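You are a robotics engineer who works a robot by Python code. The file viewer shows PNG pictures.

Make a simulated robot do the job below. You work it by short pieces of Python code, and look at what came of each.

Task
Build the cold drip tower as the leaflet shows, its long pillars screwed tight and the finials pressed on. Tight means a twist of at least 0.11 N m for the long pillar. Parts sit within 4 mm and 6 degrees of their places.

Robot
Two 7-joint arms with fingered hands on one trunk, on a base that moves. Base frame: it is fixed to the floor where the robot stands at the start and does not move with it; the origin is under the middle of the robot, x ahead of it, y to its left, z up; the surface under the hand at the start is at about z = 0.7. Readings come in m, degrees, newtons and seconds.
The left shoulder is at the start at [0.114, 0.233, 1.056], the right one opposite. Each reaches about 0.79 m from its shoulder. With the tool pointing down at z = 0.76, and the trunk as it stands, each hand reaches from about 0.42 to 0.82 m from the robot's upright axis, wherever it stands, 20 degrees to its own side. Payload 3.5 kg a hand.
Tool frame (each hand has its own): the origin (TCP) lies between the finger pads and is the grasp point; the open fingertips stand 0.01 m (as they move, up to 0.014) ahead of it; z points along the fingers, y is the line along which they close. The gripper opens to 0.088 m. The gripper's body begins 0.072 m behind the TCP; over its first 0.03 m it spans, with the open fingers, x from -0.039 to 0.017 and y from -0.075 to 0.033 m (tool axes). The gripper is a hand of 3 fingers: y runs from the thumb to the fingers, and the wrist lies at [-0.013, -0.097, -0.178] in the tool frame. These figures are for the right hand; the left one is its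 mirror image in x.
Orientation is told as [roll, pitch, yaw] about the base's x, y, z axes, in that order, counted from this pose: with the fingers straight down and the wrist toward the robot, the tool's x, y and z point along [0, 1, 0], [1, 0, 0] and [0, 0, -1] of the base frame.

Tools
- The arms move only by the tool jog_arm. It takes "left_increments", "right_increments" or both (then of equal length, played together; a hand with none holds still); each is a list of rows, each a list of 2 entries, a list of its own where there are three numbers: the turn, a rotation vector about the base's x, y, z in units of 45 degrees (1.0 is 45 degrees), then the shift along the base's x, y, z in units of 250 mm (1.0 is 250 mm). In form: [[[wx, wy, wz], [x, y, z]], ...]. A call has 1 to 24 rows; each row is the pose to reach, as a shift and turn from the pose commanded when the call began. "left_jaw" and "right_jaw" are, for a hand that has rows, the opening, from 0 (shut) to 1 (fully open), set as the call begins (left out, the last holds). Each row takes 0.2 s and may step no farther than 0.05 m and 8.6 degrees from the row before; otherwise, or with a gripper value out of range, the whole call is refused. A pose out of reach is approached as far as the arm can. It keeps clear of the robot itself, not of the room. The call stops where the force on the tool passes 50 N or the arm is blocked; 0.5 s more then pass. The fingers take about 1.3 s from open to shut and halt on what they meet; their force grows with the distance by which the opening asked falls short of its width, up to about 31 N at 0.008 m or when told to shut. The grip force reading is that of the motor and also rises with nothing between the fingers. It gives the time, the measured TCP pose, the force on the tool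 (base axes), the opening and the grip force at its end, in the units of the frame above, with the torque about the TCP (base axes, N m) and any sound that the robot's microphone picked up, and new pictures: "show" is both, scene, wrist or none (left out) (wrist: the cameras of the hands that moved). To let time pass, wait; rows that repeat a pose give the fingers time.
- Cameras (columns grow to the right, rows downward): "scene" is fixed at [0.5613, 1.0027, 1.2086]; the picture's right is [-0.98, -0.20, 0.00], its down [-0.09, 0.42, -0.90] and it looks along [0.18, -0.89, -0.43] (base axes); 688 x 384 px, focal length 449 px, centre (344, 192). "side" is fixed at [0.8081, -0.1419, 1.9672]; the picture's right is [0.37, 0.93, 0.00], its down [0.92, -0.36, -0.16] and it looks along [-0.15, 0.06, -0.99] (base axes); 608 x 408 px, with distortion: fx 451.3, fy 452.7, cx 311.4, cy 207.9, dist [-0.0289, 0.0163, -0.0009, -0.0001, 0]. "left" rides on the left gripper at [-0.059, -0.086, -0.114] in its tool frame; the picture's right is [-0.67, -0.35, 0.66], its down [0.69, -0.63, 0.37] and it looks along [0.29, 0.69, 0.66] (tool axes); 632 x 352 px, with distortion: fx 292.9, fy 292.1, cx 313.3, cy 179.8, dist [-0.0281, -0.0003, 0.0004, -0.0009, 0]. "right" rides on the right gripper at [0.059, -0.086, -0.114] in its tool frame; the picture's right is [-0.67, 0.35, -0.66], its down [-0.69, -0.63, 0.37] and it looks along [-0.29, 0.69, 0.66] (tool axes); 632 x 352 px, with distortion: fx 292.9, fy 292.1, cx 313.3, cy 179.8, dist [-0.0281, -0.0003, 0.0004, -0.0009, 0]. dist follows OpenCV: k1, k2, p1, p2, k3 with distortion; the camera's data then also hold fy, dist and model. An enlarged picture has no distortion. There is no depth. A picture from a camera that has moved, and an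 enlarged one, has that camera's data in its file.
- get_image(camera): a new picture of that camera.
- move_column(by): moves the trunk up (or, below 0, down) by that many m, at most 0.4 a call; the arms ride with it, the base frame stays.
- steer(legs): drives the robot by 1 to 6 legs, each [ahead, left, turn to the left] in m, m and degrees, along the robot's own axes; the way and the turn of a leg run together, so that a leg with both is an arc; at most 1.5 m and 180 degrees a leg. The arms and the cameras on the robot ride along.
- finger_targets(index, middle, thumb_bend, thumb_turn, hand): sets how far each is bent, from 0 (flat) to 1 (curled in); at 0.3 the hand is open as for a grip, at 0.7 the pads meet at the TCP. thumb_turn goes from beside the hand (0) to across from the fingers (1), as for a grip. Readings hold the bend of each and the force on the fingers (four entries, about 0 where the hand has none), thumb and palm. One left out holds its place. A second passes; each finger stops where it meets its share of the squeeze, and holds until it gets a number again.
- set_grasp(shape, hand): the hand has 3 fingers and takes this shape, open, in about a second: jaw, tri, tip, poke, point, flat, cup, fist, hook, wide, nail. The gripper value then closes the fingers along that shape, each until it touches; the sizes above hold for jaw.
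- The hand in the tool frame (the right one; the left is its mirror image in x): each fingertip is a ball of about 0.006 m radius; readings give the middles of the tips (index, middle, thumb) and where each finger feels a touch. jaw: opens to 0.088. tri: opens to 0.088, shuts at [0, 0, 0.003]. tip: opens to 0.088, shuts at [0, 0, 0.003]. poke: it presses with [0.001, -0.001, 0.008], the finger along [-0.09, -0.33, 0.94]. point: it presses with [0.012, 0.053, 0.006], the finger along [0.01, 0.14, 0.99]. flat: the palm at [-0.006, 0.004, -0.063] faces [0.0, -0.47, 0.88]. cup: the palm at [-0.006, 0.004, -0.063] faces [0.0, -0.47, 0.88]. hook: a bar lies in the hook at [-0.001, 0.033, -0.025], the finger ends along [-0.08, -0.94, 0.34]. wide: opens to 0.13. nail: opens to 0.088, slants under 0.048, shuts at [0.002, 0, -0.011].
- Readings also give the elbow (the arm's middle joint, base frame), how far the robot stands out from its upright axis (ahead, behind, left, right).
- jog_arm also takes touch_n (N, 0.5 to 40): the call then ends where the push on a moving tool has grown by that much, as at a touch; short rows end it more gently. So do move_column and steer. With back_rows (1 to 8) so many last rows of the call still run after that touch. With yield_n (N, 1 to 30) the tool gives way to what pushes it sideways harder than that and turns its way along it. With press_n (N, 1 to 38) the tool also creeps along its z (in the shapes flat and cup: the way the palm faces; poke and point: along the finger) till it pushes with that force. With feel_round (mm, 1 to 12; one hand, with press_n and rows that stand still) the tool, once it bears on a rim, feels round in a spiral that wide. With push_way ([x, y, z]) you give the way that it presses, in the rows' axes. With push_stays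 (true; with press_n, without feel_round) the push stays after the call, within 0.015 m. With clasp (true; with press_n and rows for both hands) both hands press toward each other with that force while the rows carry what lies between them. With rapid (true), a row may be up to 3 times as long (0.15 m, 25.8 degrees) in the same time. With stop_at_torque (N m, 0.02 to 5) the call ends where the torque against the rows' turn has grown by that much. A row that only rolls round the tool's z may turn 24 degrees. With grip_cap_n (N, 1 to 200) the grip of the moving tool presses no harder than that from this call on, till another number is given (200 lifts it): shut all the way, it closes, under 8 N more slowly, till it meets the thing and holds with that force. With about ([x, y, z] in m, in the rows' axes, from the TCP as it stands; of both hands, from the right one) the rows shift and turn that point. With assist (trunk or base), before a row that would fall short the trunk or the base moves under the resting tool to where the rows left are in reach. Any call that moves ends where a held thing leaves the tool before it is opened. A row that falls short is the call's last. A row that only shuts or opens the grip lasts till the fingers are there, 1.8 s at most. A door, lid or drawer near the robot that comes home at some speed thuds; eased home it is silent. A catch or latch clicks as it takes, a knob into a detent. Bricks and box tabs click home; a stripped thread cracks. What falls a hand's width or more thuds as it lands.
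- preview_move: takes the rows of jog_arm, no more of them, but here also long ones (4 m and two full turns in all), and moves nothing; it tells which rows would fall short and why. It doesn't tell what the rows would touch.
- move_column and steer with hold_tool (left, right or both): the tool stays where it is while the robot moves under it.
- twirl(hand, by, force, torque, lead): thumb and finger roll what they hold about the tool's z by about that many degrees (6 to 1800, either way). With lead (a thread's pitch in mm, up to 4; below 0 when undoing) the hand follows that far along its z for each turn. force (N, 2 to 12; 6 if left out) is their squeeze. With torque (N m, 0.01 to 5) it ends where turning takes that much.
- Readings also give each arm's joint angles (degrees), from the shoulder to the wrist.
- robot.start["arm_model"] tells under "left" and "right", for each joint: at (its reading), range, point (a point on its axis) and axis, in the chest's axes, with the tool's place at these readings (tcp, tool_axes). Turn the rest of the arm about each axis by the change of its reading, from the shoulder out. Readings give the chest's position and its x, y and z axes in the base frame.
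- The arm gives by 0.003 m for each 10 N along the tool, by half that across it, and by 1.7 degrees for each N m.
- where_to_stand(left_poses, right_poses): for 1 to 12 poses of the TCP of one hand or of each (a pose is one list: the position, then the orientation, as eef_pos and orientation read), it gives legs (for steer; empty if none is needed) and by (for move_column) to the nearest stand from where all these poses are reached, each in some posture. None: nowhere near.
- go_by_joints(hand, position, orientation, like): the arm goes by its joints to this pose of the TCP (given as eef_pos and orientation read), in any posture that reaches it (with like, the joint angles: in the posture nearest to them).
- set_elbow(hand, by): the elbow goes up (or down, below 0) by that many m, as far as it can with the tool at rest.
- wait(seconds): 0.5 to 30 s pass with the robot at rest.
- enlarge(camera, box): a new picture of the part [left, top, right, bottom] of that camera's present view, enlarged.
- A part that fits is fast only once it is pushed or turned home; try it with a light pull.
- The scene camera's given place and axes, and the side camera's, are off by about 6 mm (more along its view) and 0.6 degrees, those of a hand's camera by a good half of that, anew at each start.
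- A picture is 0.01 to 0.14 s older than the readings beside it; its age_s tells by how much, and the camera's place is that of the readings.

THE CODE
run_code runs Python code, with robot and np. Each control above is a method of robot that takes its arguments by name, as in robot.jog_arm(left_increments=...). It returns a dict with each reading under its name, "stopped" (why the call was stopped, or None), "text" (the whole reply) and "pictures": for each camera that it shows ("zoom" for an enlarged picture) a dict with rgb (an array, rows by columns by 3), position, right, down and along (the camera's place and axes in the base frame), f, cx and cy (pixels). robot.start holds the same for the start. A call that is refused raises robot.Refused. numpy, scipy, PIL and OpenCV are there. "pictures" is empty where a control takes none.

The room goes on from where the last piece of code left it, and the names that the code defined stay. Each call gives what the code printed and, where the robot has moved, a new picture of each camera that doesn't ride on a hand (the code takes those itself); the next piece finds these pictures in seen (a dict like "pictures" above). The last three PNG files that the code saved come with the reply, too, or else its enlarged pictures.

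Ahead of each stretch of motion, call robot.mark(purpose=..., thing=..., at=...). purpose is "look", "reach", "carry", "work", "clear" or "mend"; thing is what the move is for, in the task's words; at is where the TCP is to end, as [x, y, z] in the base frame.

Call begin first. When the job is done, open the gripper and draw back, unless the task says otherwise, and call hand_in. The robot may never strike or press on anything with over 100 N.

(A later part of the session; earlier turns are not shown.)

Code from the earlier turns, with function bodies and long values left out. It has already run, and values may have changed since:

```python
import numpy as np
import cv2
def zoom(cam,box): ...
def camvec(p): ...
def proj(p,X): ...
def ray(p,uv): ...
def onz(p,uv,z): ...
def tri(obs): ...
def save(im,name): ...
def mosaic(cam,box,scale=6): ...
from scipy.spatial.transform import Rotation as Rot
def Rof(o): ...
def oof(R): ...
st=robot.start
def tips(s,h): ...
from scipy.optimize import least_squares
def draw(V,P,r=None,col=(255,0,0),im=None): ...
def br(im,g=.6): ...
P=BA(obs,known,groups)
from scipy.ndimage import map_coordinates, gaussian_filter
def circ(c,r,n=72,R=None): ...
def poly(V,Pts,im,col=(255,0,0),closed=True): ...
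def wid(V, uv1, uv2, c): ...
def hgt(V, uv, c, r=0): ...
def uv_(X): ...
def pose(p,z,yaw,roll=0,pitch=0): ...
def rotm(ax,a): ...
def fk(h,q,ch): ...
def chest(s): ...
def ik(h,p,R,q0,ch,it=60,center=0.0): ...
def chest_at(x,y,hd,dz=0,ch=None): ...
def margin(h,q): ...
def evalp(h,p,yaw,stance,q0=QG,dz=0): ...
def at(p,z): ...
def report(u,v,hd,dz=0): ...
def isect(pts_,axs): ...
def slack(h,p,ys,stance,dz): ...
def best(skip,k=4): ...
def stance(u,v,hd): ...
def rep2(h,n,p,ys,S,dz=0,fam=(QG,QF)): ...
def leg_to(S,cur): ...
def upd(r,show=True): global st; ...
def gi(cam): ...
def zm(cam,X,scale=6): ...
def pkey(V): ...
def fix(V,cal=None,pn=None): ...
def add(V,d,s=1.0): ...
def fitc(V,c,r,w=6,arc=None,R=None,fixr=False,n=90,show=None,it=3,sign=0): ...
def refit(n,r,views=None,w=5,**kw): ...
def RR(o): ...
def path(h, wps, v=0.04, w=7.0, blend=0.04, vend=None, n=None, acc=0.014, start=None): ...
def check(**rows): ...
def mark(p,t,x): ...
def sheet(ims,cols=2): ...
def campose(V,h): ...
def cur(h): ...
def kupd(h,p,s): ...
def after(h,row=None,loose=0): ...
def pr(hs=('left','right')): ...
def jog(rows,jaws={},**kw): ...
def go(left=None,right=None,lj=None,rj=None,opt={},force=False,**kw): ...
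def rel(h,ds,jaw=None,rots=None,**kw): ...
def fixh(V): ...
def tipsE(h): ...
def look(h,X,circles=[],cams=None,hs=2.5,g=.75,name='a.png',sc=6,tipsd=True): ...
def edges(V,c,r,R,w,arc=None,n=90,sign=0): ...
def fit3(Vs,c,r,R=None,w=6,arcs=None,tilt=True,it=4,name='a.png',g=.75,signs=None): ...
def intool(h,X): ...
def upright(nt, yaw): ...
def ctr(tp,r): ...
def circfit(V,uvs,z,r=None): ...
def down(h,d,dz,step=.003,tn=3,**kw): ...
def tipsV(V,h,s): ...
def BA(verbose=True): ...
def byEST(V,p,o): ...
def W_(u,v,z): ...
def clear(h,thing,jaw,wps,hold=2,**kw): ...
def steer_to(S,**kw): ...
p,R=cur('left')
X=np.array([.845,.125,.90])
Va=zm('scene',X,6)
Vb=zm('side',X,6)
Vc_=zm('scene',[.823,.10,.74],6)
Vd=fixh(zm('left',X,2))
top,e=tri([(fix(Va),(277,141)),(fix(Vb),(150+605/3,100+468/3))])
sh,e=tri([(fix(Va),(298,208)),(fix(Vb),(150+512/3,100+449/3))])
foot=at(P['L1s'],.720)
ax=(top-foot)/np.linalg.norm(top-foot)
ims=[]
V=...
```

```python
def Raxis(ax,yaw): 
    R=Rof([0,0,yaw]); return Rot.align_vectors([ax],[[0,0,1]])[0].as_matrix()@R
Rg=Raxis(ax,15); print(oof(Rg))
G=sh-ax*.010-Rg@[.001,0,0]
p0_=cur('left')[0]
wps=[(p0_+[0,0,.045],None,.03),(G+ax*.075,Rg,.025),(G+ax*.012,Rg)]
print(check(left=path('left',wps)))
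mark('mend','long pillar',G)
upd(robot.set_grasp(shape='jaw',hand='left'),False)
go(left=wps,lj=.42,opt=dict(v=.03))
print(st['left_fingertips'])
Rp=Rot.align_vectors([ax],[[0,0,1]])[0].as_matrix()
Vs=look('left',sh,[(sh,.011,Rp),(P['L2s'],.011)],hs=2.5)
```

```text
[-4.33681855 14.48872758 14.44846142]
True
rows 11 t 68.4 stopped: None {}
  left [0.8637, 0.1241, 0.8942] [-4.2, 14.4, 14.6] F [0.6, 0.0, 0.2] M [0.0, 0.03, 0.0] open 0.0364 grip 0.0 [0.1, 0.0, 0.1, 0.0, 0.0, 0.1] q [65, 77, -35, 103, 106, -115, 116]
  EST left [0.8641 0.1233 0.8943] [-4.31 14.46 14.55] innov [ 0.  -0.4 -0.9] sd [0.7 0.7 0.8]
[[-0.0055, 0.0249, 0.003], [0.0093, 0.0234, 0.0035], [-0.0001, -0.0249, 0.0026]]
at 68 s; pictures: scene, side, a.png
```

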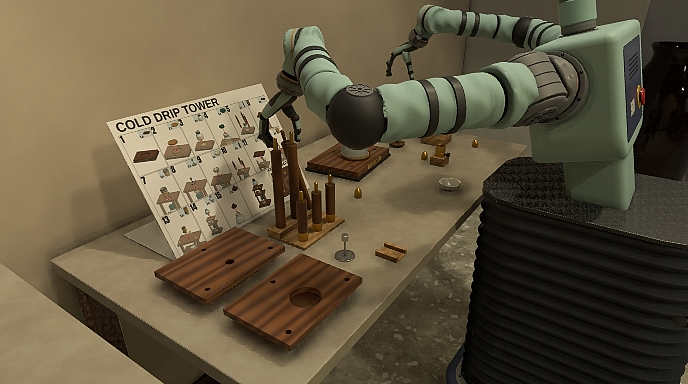

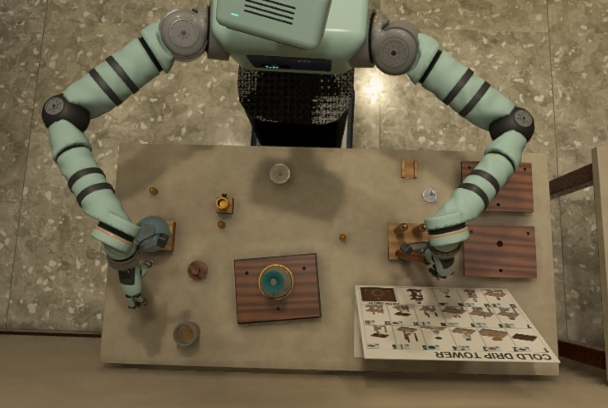

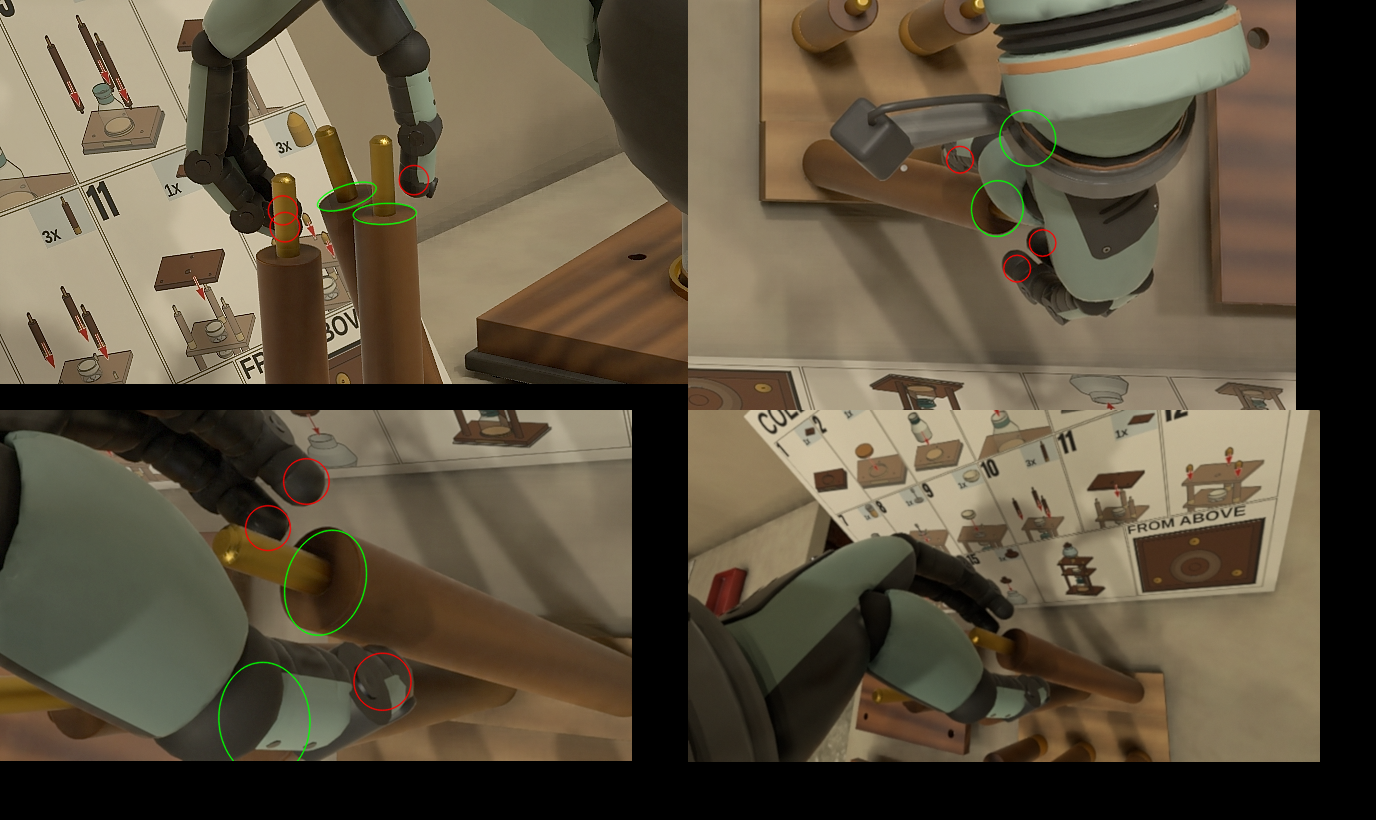

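```python
go(left=[(G,Rg)],opt=dict(v=.008,acc=.006))
rel('left',[[0,0,0]],jaw=0,grip_cap_n=12)
print(st['left_fingertips'],ctr(st['left_fingertips'],.011))
Vs=look('left',sh,[(sh,.011,Rp),(P['L2s'],.011)],hs=2.5)
```

```text
rows 4 t 69.7 stopped: None {}
  left [0.8602, 0.1217, 0.8823] [-4.2, 14.4, 14.6] F [0.7, 0.1, -1.3] M [-0.01, -0.01, 0.03] open 0.0363 grip 0.1 [0.0, 0.0, 0.0, 0.1, 0.0, 0.0] q [64, 77, -35, 104, 104, -114, 116]
  EST left [0.8614 0.1218 0.8829] [-4.28 14.43 14.53] innov [-0.2 -0.2 -0.8] sd [0.6 0.6 0.7]
t 71.0 stopped: None {'left_mean force': [-0.05, 0.37, -0.09], 'left_touch': [[-0.0038, 0.0083, 0.0042], None, [0.0009, -0.0131, 0.0038]], 'right_mean force': [0.02, -0.15, -0.13]}
  left [0.8603, 0.1212, 0.8826] [-4.2, 14.4, 14.6] F [-0.8, -0.1, -0.8] M [0.02, 0.03, 0.01] open 0.0158 grip 6.5 [1.1, 0.0, 0.1, 0.1, 1.1, 0.1] q [64, 77, -35, 104, 104, -114, 116]
  EST left [0.8613 0.1216 0.8828] [-4.28 14.43 14.54] innov [-0.1 -0.7 -0.2] sd [0.5 0.5 0.6]
[[-0.0046, 0.0124, 0.004], [0.0091, 0.0133, 0.0038], [-0.0006, -0.0189, 0.0033]] [ 0.00325848 -0.00250131  0.01684651]
at 71 s; pictures: scene, side, a.png
```

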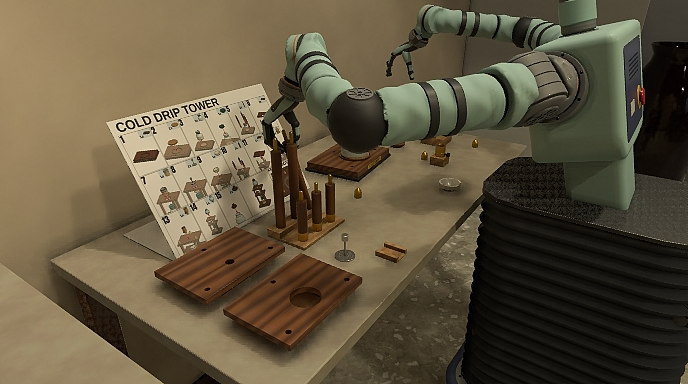

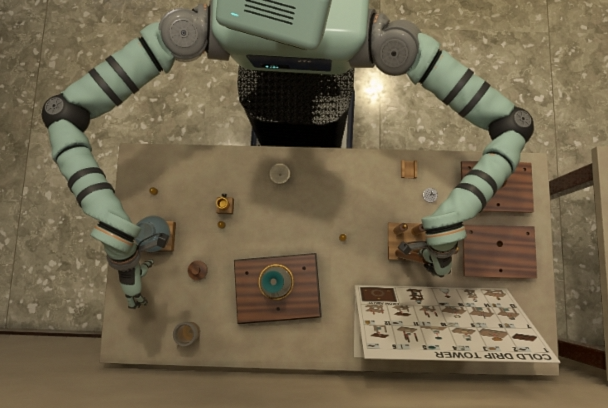

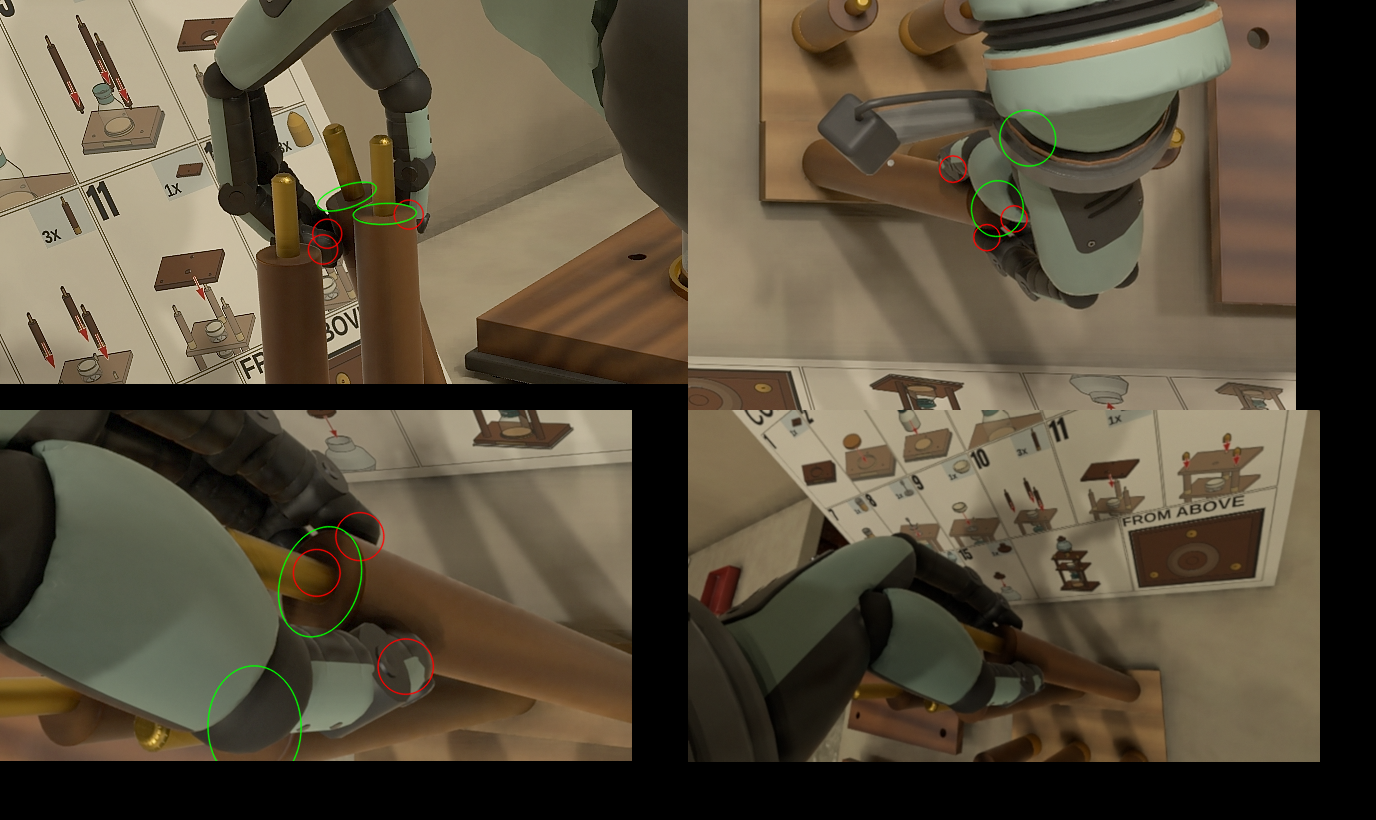

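```python
rel('left',[[0,0,0]]*3,jaw=0,grip_cap_n=14)
print(st['left_fingertips'],ctr(st['left_fingertips'],.011))
```

```text
t 71.7 stopped: None {'left_mean force': [0.03, 0.23, -0.04], 'left_touch': [[-0.0033, 0.0094, 0.0039], [0.0066, 0.0075, 0.0027], [0.0014, -0.0121, 0.0026]], 'right_mean force': [-0.09, -0.09, -0.03]}
  left [0.8603, 0.1212, 0.8825] [-4.2, 14.4, 14.6] F [-0.8, 0.1, 0.6] M [0.01, -0.02, 0.02] open 0.0135 grip 10.8 [6.3, 3.8, 0.0, 0.1, 9.5, 0.1] q [64, 77, -35, 104, 104, -114, 116]
  EST left [0.8613 0.1215 0.8828] [-4.28 14.42 14.53] innov [-0.1 -0.5 -0.3] sd [0.5 0.5 0.5]
[[-0.0048, 0.0112, 0.0037], [0.009, 0.0115, 0.0026], [-0.0002, -0.016, 0.0027]] [ 0.00238097 -0.00157454  0.01465453]
at 72 s; pictures: scene, side
```

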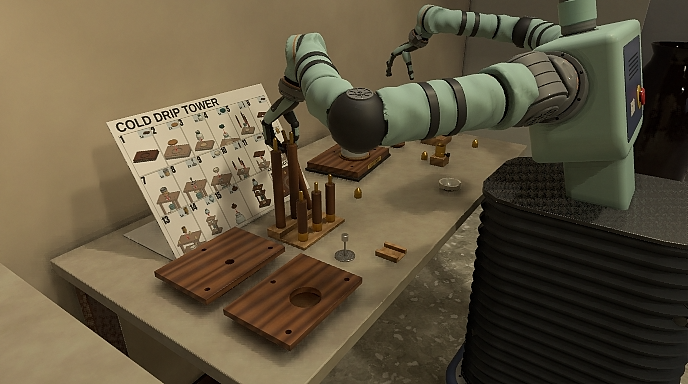

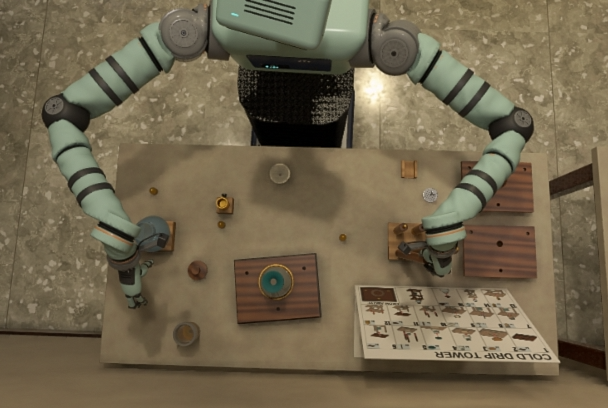

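```python
mark('carry','long pillar',at(P['hB'],.90))
up=at(P['L1s'],.893)
go(left=[(up,15,.012),(at(up,.945),15)],opt=dict(v=.016,acc=.007))
p,R=cur('left')
Vs=look('left',p-[0,0,.165],[(p-[0,0,.163],.011),(p-[0,0,.177],.004)],hs=4,tipsd=False)
V=zm('scene',p-[0,0,.08],3); save(br(V['rgb']),'b.png')
```

```text
rows 9 t 74.0 stopped: None {'left_touch': [[-0.0037, 0.009, 0.0027], [0.0068, 0.0073, 0.0035], [0.0016, -0.0119, 0.0021]]}
  left [0.8228, 0.1011, 0.9466] [0.1, 0.3, 14.9] F [0.6, 0.4, -0.5] M [-0.02, 0.01, -0.02] open 0.0138 grip 13.9 [7.6, 5.7, 0.0, 0.1, 12.7, 0.0] q [78, 80, -44, 119, 109, -131, 138]
  EST left [0.8228 0.1001 0.9454] [ 0.03  0.26 14.84] innov [0.5 0.5 1.7] sd [0.5 0.5 0.6]
at 74 s; pictures: scene, side, a.png, b.png
```

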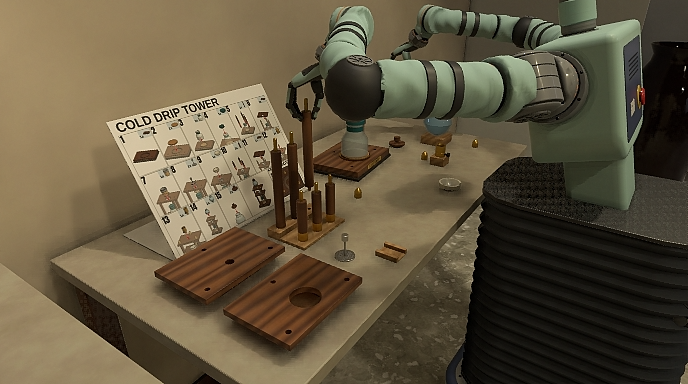

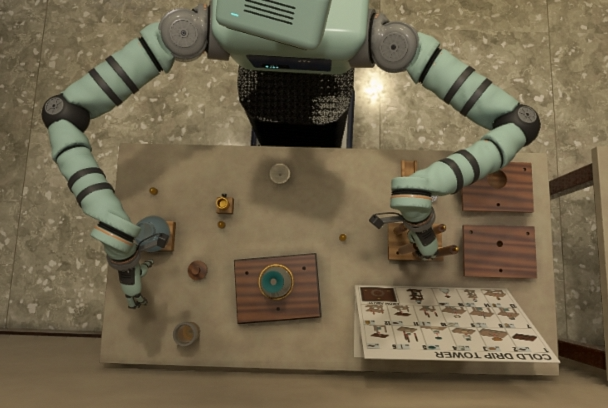

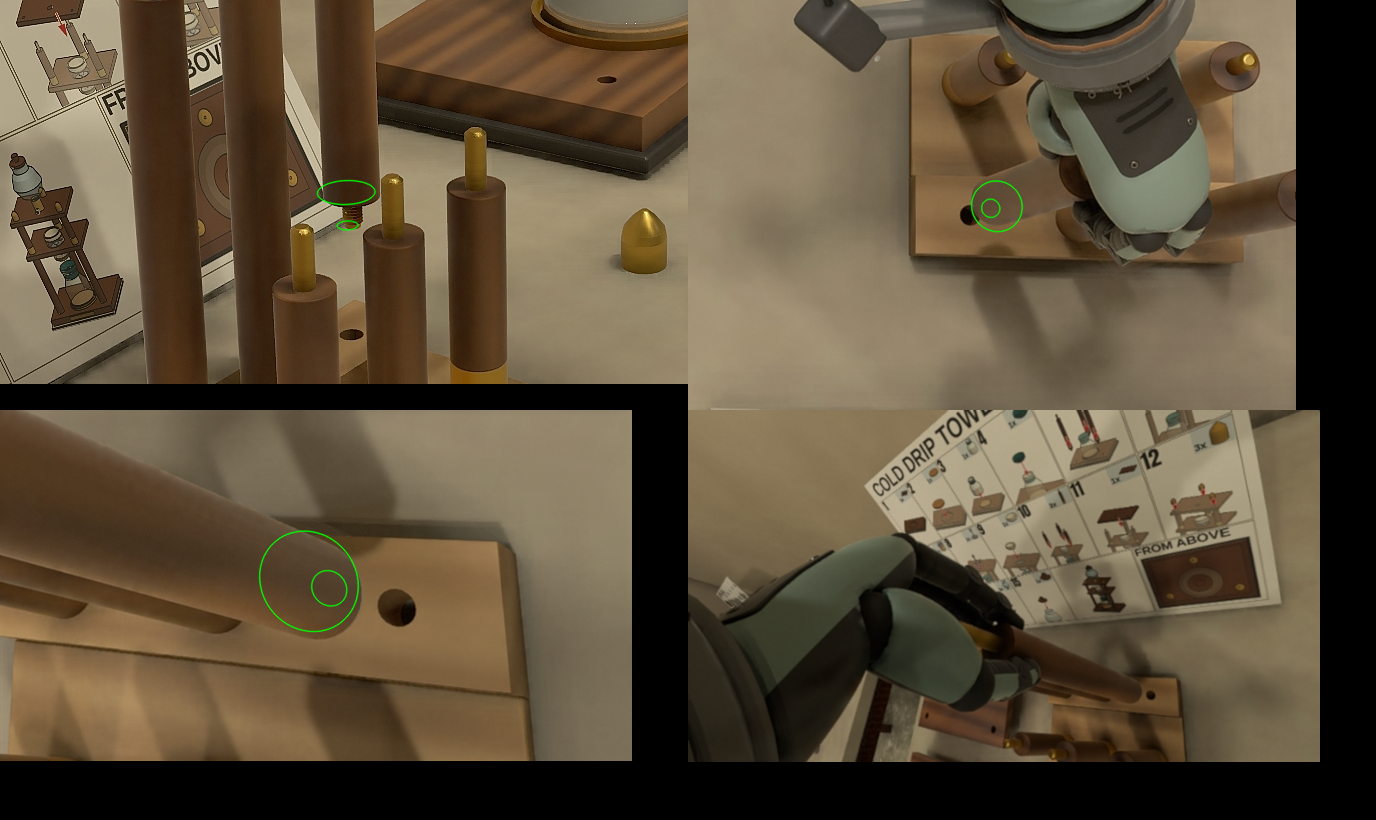

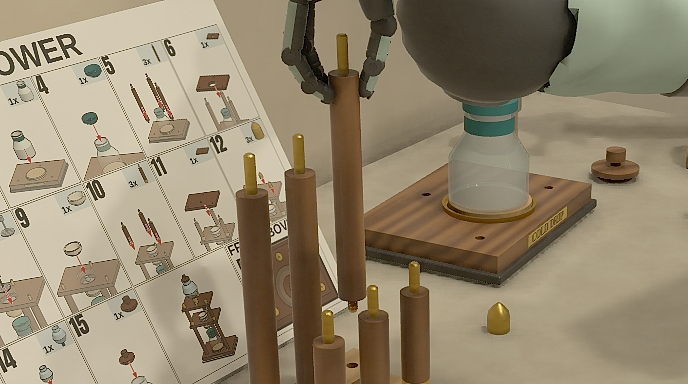

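```python
def sil_pts(V,a,b,r,s):
    o=V['position']; axn=(b-a)/np.linalg.norm(b-a); out=[]
    for sg in (1,-1):
        C=a+np.outer(s,b-a); d=C-o; d=d-np.outer(d@axn,axn); D=np.linalg.norm(d,axis=1)[:,None]; d=d/D; n=np.cross(axn,d)
        out.append(C+r*(sg*n*np.sqrt(1-(r/D)**2)-d*r/D))
    return np.vstack(out)
def smooth(V):
    raw=V.get('raw',V)
    if 'sm' not in raw: raw['sm']=gaussian_filter(raw['rgb'].astype(np.float32),(1,1,0))
    return raw['sm']
def fitcyl(Vs,a,b,r,rng_,w=8,it=4,name='a.png',g=.7):
    # a bottom, b top centre; their heights are kept
    a=np.array(a,float);b=np.array(b,float); Ws=[fix(V) for V in Vs]
    for k in range(it):
        E=[]
        for V,rg in zip(Ws,rng_):
            s=np.linspace(*rg,30); im=smooth(V); H,W=im.shape[:2]
            u=proj(V,sil_pts(V,a,b,r,s)); t=proj(V,sil_pts(V,a,b,r,s+1e-3))-u; t/=np.linalg.norm(t,axis=1)[:,None]; nn=np.c_[t[:,1],-t[:,0]]
            ww=max(2,w/1.7**k); ss=np.arange(-ww-.5,ww+.51,.25); Q=u[:,None]+ss[None,:,None]*nn[:,None]
            prof=np.stack([map_coordinates(im[...,j],[Q[...,1],Q[...,0]],order=1,mode='nearest') for j in range(3)],-1)
            gg=np.linalg.norm(prof[:,4:]-prof[:,:-4],axis=2); j=gg.argmax(1); pt_=u+ss[2:-2][j][:,None]*nn
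            ok=(u[:,0]>3)&(u[:,0]<W-3)&(u[:,1]>3)&(u[:,1]<H-3)&(gg.max(1)>3); E.append((V,s,ok,pt_,nn))
        def f(x): return np.concatenate([((proj(V,sil_pts(V,a+[x[0],x[1],0],b+[x[2],x[3],0],r,s))-pt_)*nn).sum(1)[ok] for V,s,ok,pt_,nn in E]+[x*150])
        s_=least_squares(f,np.zeros(4),loss='cauchy',f_scale=.8,x_scale=1e-3); a[:2]+=s_.x[:2]; b[:2]+=s_.x[2:]
    Rp=Rot.align_vectors([b-a],[[0,0,1]])[0].as_matrix(); ims=[]
    for V,s,ok,pt_,nn in E:
        im=br(V['rgb'],g); poly(V,circ(a,r,R=Rp),im); poly(V,circ(b,r,R=Rp),im)
        for q in pt_[ok]: cv2.circle(im,(int(q[0]*8),int(q[1]*8)),8,(0,255,0),-1,cv2.LINE_AA,3)
        ims.append(im)
    if name: save(sheet(ims),name)
    print('axis',a.round(4),b.round(4),'res',np.median(np.abs(s_.fun)).round(2))
    return a,b
z=zm('scene',p-[0,0,.17],18); save(br(z['rgb'],.6),'c.png'); Zt=z
a0=p+[-.002,0,-.1635]; b0=p+[-.002,0,.010]
V1=zm('scene',p-[0,0,.075],4.2); V2=fixh(zm('left',p-[0,0,.07],2.6))
a_,b_=fitcyl([V1,V2],a0,b0,.011,[(.03,.85),(.03,.8)])
print(intool('left',a_),intool('left',b_))
```

```text
axis [0.8209 0.0995 0.7819] [0.8211 0.1001 0.9554] res 0.47
[-1.31859722e-04 -1.23017702e-03  1.63507310e-01] [ 0.00045205 -0.00171777 -0.00999199]
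at 74 s; pictures: c.png, a.png
```

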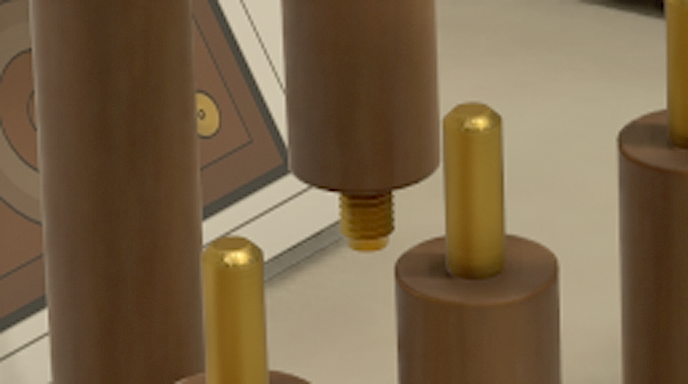

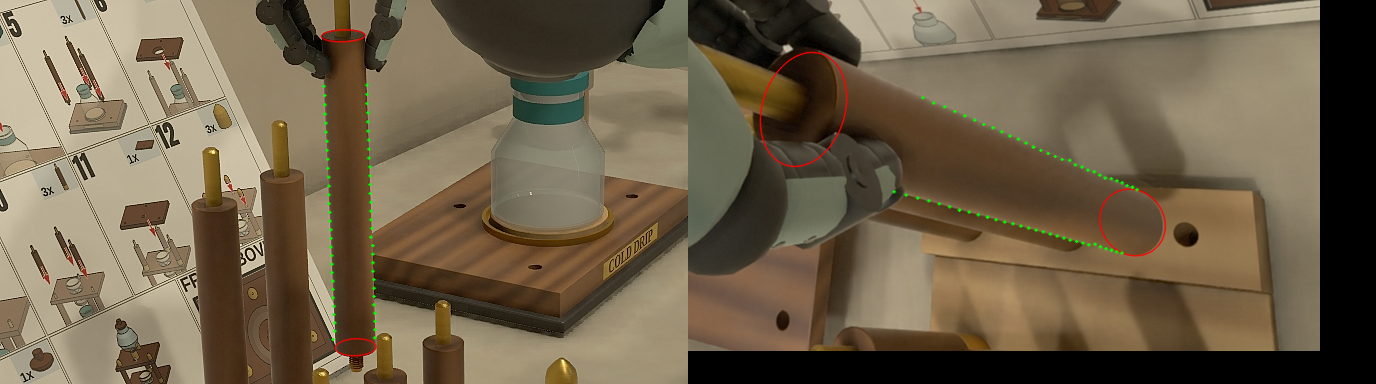

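```python
ta,tb=intool('left',a_),intool('left',b_); nt=(tb-ta)/np.linalg.norm(tb-ta); ttip=ta-nt*.012
print(hgt(Zt,(368,249),a_,.002),hgt(Zt,(365,191),a_,.011))
Rg=upright(nt,-20); tp=at(P['hB'],.7304+.006)-Rg@ttip; print(oof(Rg),tp)
go(left=[(W_(.755,.30,.945),None,.06),(W_(.865,.17,.94),None,.05),(at(tp,.935),None,.02),(tp,Rg)],opt=dict(v=.034))
def seepillar(hole,w=5):
    p,R=cur('left'); a0=p+R@ta; b0=p+R@tb
    V1=zm('scene',(a0+b0)/2-[0,0,.012],5); V2=fixh(zm('left',p-[0,0,.07],2.6))
    a,b=fitcyl([V1,V2],a0,b0,.011,[(.03,.85),(.03,.8)],w=w,name='b.png')
    tip=a-(b-a)/np.linalg.norm(b-a)*.012; print('tip-hole',((tip-hole)*1e3).round(1),'lean',((b-a)*1e3).round(1))
    Z1=zm('scene',hole+[0,0,.008],16); Z2=fixh(zm('left',hole,8)); ims=[]
    for Z in (Z1,Z2):
        im=br(Z['rgb'],.55); poly(fix(Z),circ(hole,.0046),im,(0,255,0)); poly(fix(Z),circ(a,.011),im); poly(fix(Z),circ(tip,.003),im); ims.append(im)
    save(sheet(ims),'a.png'); return a,b,tip,Z1,Z2
a,b,tip,Z1,Z2=seepillar(P['hB'])
```

```text
0.7678313724804244 0.7812599097179209
[  0.19282793   0.16102046 -19.99972904] [ 0.8451038  -0.26089045  0.91190273]
rows 15 t 78.1 stopped: None {'left_touch': [[-0.0036, 0.0088, 0.0033], [0.0061, 0.0077, 0.0025], [0.0004, -0.012, 0.0019]]}
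  left [0.8464, -0.2597, 0.9131] [0.5, -0.1, -19.9] F [1.1, 0.6, -0.7] M [0.01, -0.03, -0.01] open 0.0139 grip 14.2 [8.1, 7.6, 0.1, 0.0, 13.2, 0.1] q [99, 18, -49, 55, 70, -101, 86]
  EST left [ 0.8455 -0.2608  0.9124] [  0.39   0.   -19.98] innov [0.9 0.1 1. ] sd [0.8 0.8 0.8]
axis [ 0.8455 -0.2582  0.7489] [ 0.8446 -0.2599  0.9224] res 0.27
tip-hole [1.9 1.8 6.5] lean [ -0.9  -1.7 173.5]
at 78 s; pictures: scene, side, b.png, a.png
```

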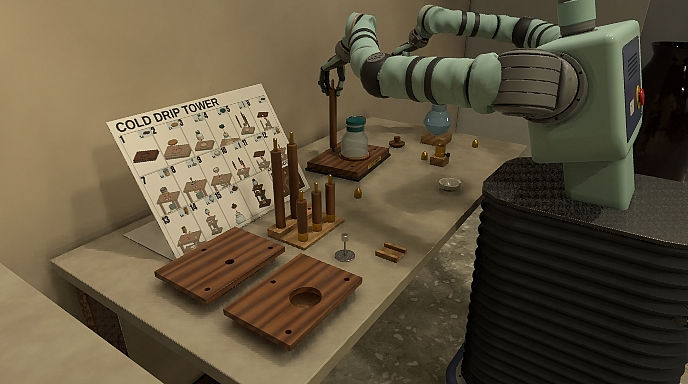

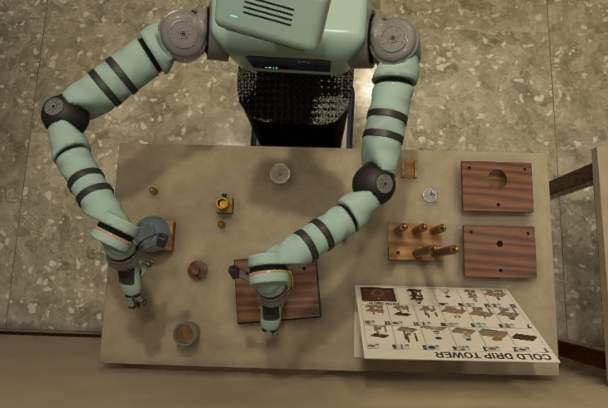

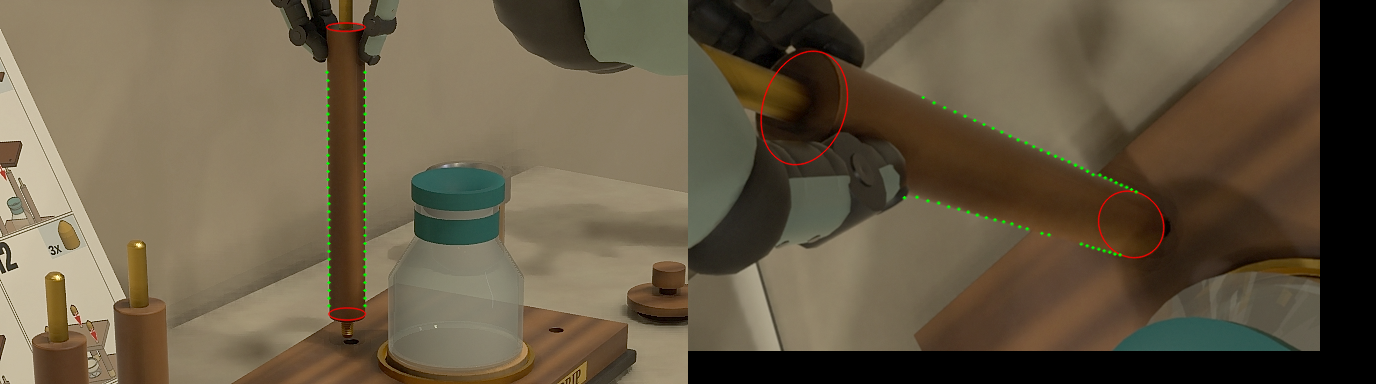

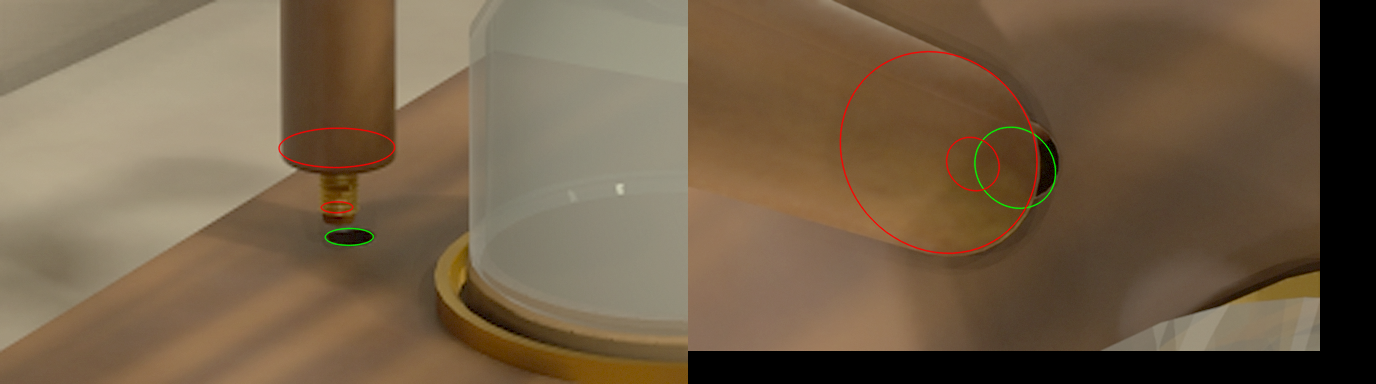

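```python
def align_down(h,dtip,lean,L,dz,step=.002,tn=3,**kw):
    # dtip: xy shift wanted for the tip, which lies L under the TCP; lean: unit axis (up) as it is now
    ax=np.cross(lean,[0,0,1.]); w=ax  # small-angle rotation that rights it
    d=np.array([dtip[0],dtip[1],0])-np.cross(w,[0,0,-L]); n=int(np.ceil(dz/step))
    fr=[min(1,(i+1)/2) for i in range(n+1)]
    return rel(h,[d*f+[0,0,-dz*i/n] for i,f in enumerate(fr)],rots=[np.degrees(w)*f for f in fr],touch_n=tn,**kw)
align_down('left',[-.0017,-.0026],(b-a)/np.linalg.norm(b-a),.176,.02)
a,b,tip,Z1,Z2=seepillar(P['hB'])
```

```text
t 80.5 stopped: stopped in row 9 (left hand): the force on the tool changed by as much as was asked; the commanded pose now lies on the row's line, as far along as the tool got {'left_touch': [[-0.0041, 0.0093, 0.0028], [0.0068, 0.0091, 0.0038], [0.0003, -0.0115, 0.0021]], 'stopped in row 9 (left hand)': "the force on the tool changed by as much as was asked; the commanded pose now lies on the row's line, as far along as the tool got"}
  left [0.8437, -0.2612, 0.8993] [-0.3, 0.1, -20.0] F [0.7, -1.9, -1.3] M [0.01, -0.01, -0.03] open 0.0137 grip 14.2 [9.6, 7.9, 0.0, 0.1, 12.8, 0.0] q [97, 18, -49, 56, 69, -99, 86]
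  EST left [ 0.8444 -0.2613  0.899 ] [ -0.39   0.09 -20.09] innov [-0.5  0.7  6.6] sd [0.8 0.8 1.1]
axis [ 0.8436 -0.2604  0.7355] [ 0.8436 -0.2607  0.909 ] res 0.26
tip-hole [-0.1 -0.4 -6.9] lean [ 1.000e-01 -3.000e-01  1.735e+02]
at 80 s; pictures: scene, side, b.png, a.png
```

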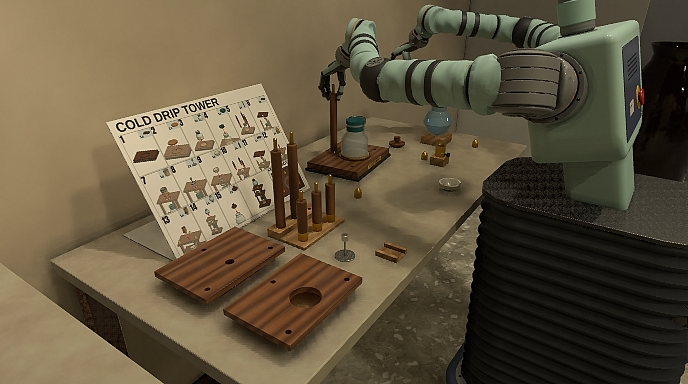

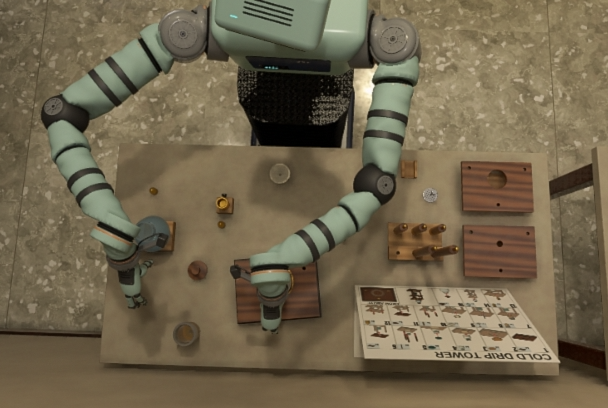

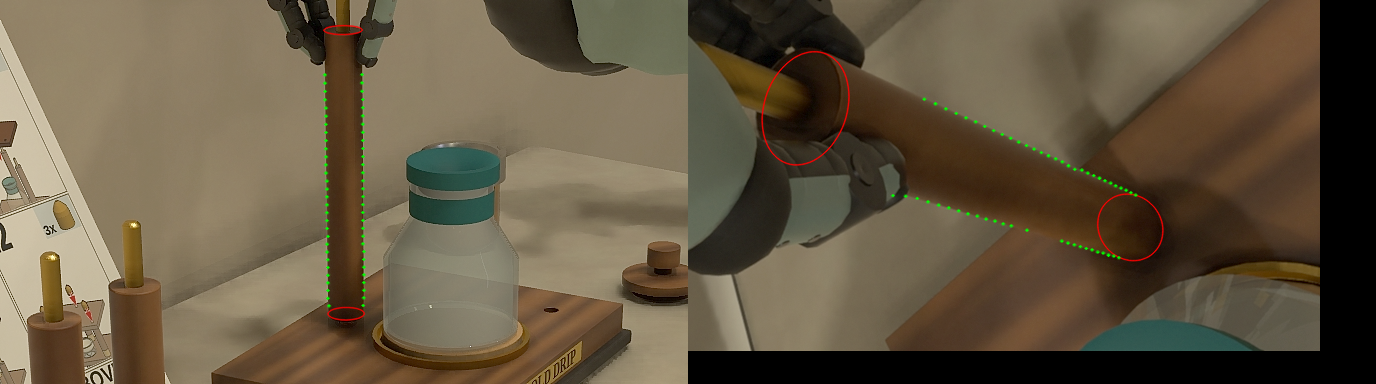

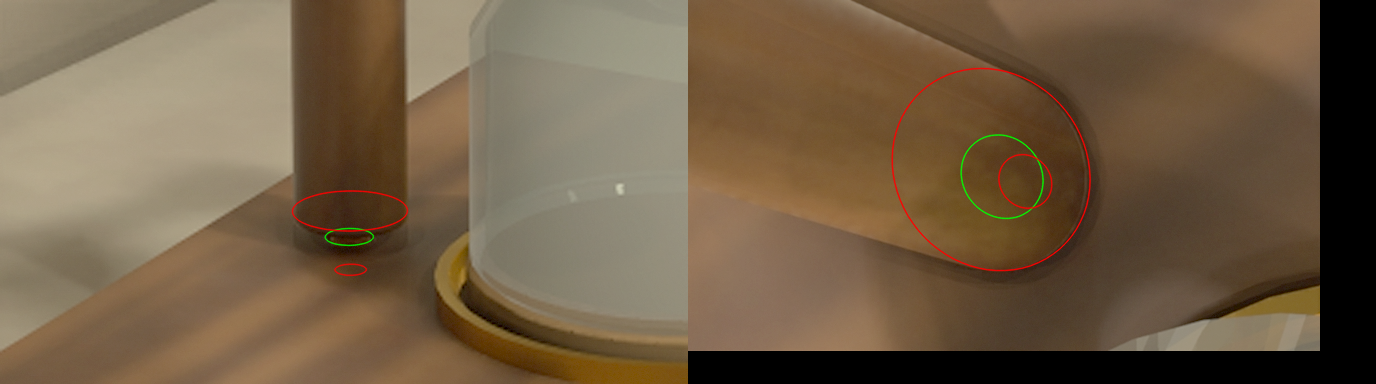

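```python
def turn(h,deg,axis_xy,step=8.,dz=0,jaw=None,**kw):
    p,R=cur(h); n=int(np.ceil(abs(deg)/step)); c=np.array([axis_xy[0],axis_xy[1],p[2]]); ds=[];rs=[]
    for i in range(1,n+1):
        a=deg*i/n; ds.append(c+rotm([0,0,1],np.radians(a))@(p-c)-p+[0,0,dz*i/n]); rs.append([0,0,a])
    rows=[[(np.array(r)/45).tolist(),(d/.25).tolist()] for r,d in zip(rs,ds)]
    if not check(**{h:rows}): raise RuntimeError('reach')
    return jog({h:rows},{h:jaw},**kw)
def foot(hole,name='a.png',prev=[]):
    Z=zm('scene',hole+[0,0,.008],16); Zt=zm('scene',at(hole,.92),16); ims=[br(Z['rgb'],.55),br(Zt['rgb'],.7)]
    save(sheet(list(prev)+ims),name); return ims
mark('work','long pillar',at(P['hB'],.895))
im0=foot(P['hB'])
turn('left',-64,(b+a)[:2]/2,press_n=3,stop_at_torque=.15)
print(st['text'].split('\n')[-3:])
im1=foot(P['hB'],prev=im0)
```

```text
t 82.6 stopped: None {'left_touch': [[-0.0028, 0.0092, 0.0034], [0.0068, 0.0076, 0.0057], [-0.0006, -0.0116, 0.0036]]}
  left [0.8443, -0.2611, 0.8979] [-0.5, 0.1, -83.7] F [0.9, 0.1, 2.5] M [0.0, 0.0, -0.02] open 0.0133 grip 13.8 [9.0, 9.4, 0.1, 0.1, 14.4, 0.0] q [96, 18, -34, 39, 95, -86, -3]
  EST left [ 0.8437 -0.2616  0.8975] [ -0.54   0.1  -83.81] innov [ 0.6  0.1 -1.4] sd [0.8 0.8 1.1]
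['stands out: [0.747, 0.257, 0.3, 0.528]', 'chest position: [0.2545, 0.0215, 1.0489]', 'chest axes: [[0.8723, -0.406, -0.2724], [0.4223, 0.9065, 0.0012], [0.2464, -0.1161, 0.9622]]']
at 83 s; pictures: scene, side, a.png
```

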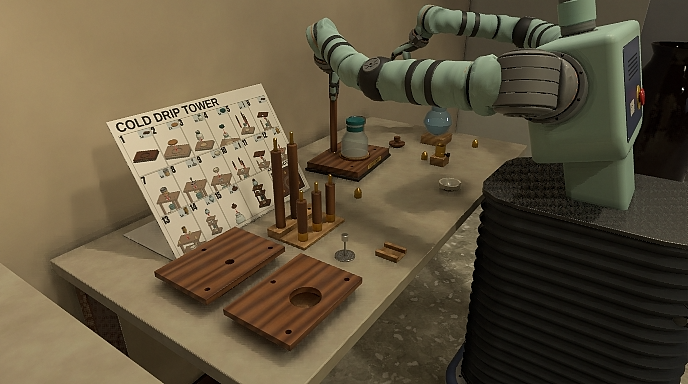

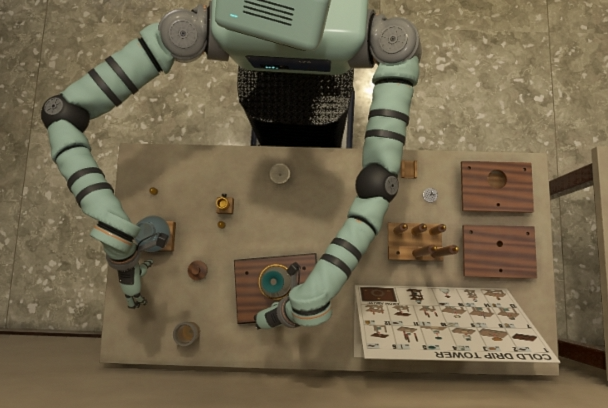

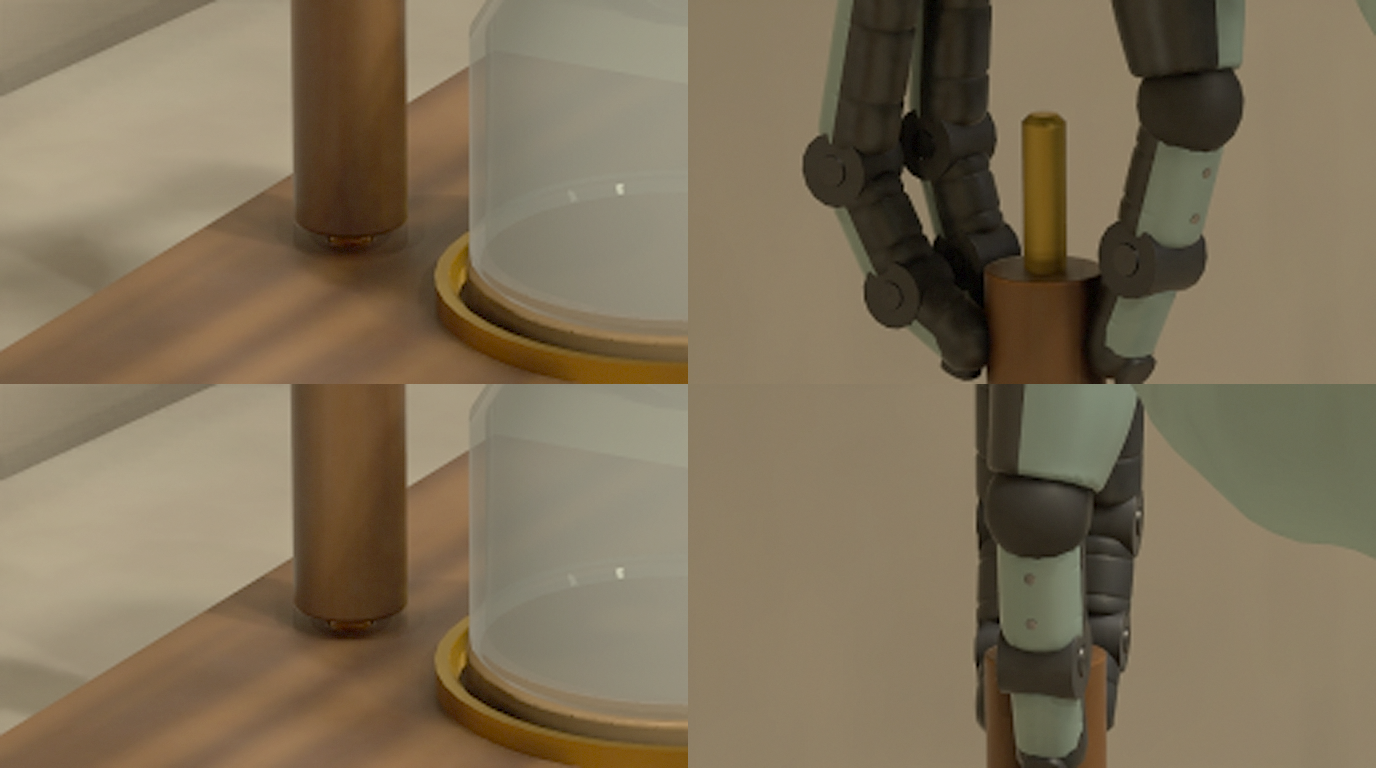

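```python
p,R=cur('left'); HB=P['hB']
mark('reach','long pillar',at(HB,.926))
rows=[[[0,0,0],[0,0,0]]]*2+path('left',[(at(HB,.952),-40)],v=.03)
jog({'left':rows},{'left':.45})
def seestud(hole,z,name='b.png'):
    Vs=[zm('scene',at(hole,z-.01),8),fixh(zm('left',at(hole,z-.02),3.5))]
    a,b=fitcyl([zm('scene',at(hole,.82),5),fixh(zm('left',at(hole,.86),2.6))],at(hole,z-.2008),at(hole,z-.0273),.011,[(.03,.95),(.03,.9)],w=5,name=name)
    print('foot',((a-hole)*1e3).round(1),'top',((b-hole)*1e3).round(1))
    return a,b
a,b=seestud(HB,.935)
im2=foot(HB,prev=im1)
```

```text
t 86.1 stopped: None {}
  left [0.8417, -0.2602, 0.9522] [0.4, 0.0, -40.1] F [-0.3, -0.4, 0.0] M [0.01, -0.04, 0.02] open 0.0386 grip 0.1 [0.0, 0.0, 0.0, 0.0, 0.0, 0.0] q [100, 22, -45, 57, 77, -95, 62]
  EST left [ 0.8432 -0.2602  0.9522] [ 3.500e-01 -1.000e-02 -4.021e+01] innov [-1.1 -0.7  0.5] sd [0.7 0.7 0.8]
axis [ 0.8435 -0.2599  0.7342] [ 0.8438 -0.2608  0.9077] res 0.27
foot [-0.2  0.   3.9] top [  0.2  -0.8 177.4]
at 86 s; pictures: scene, side, b.png, a.png
```

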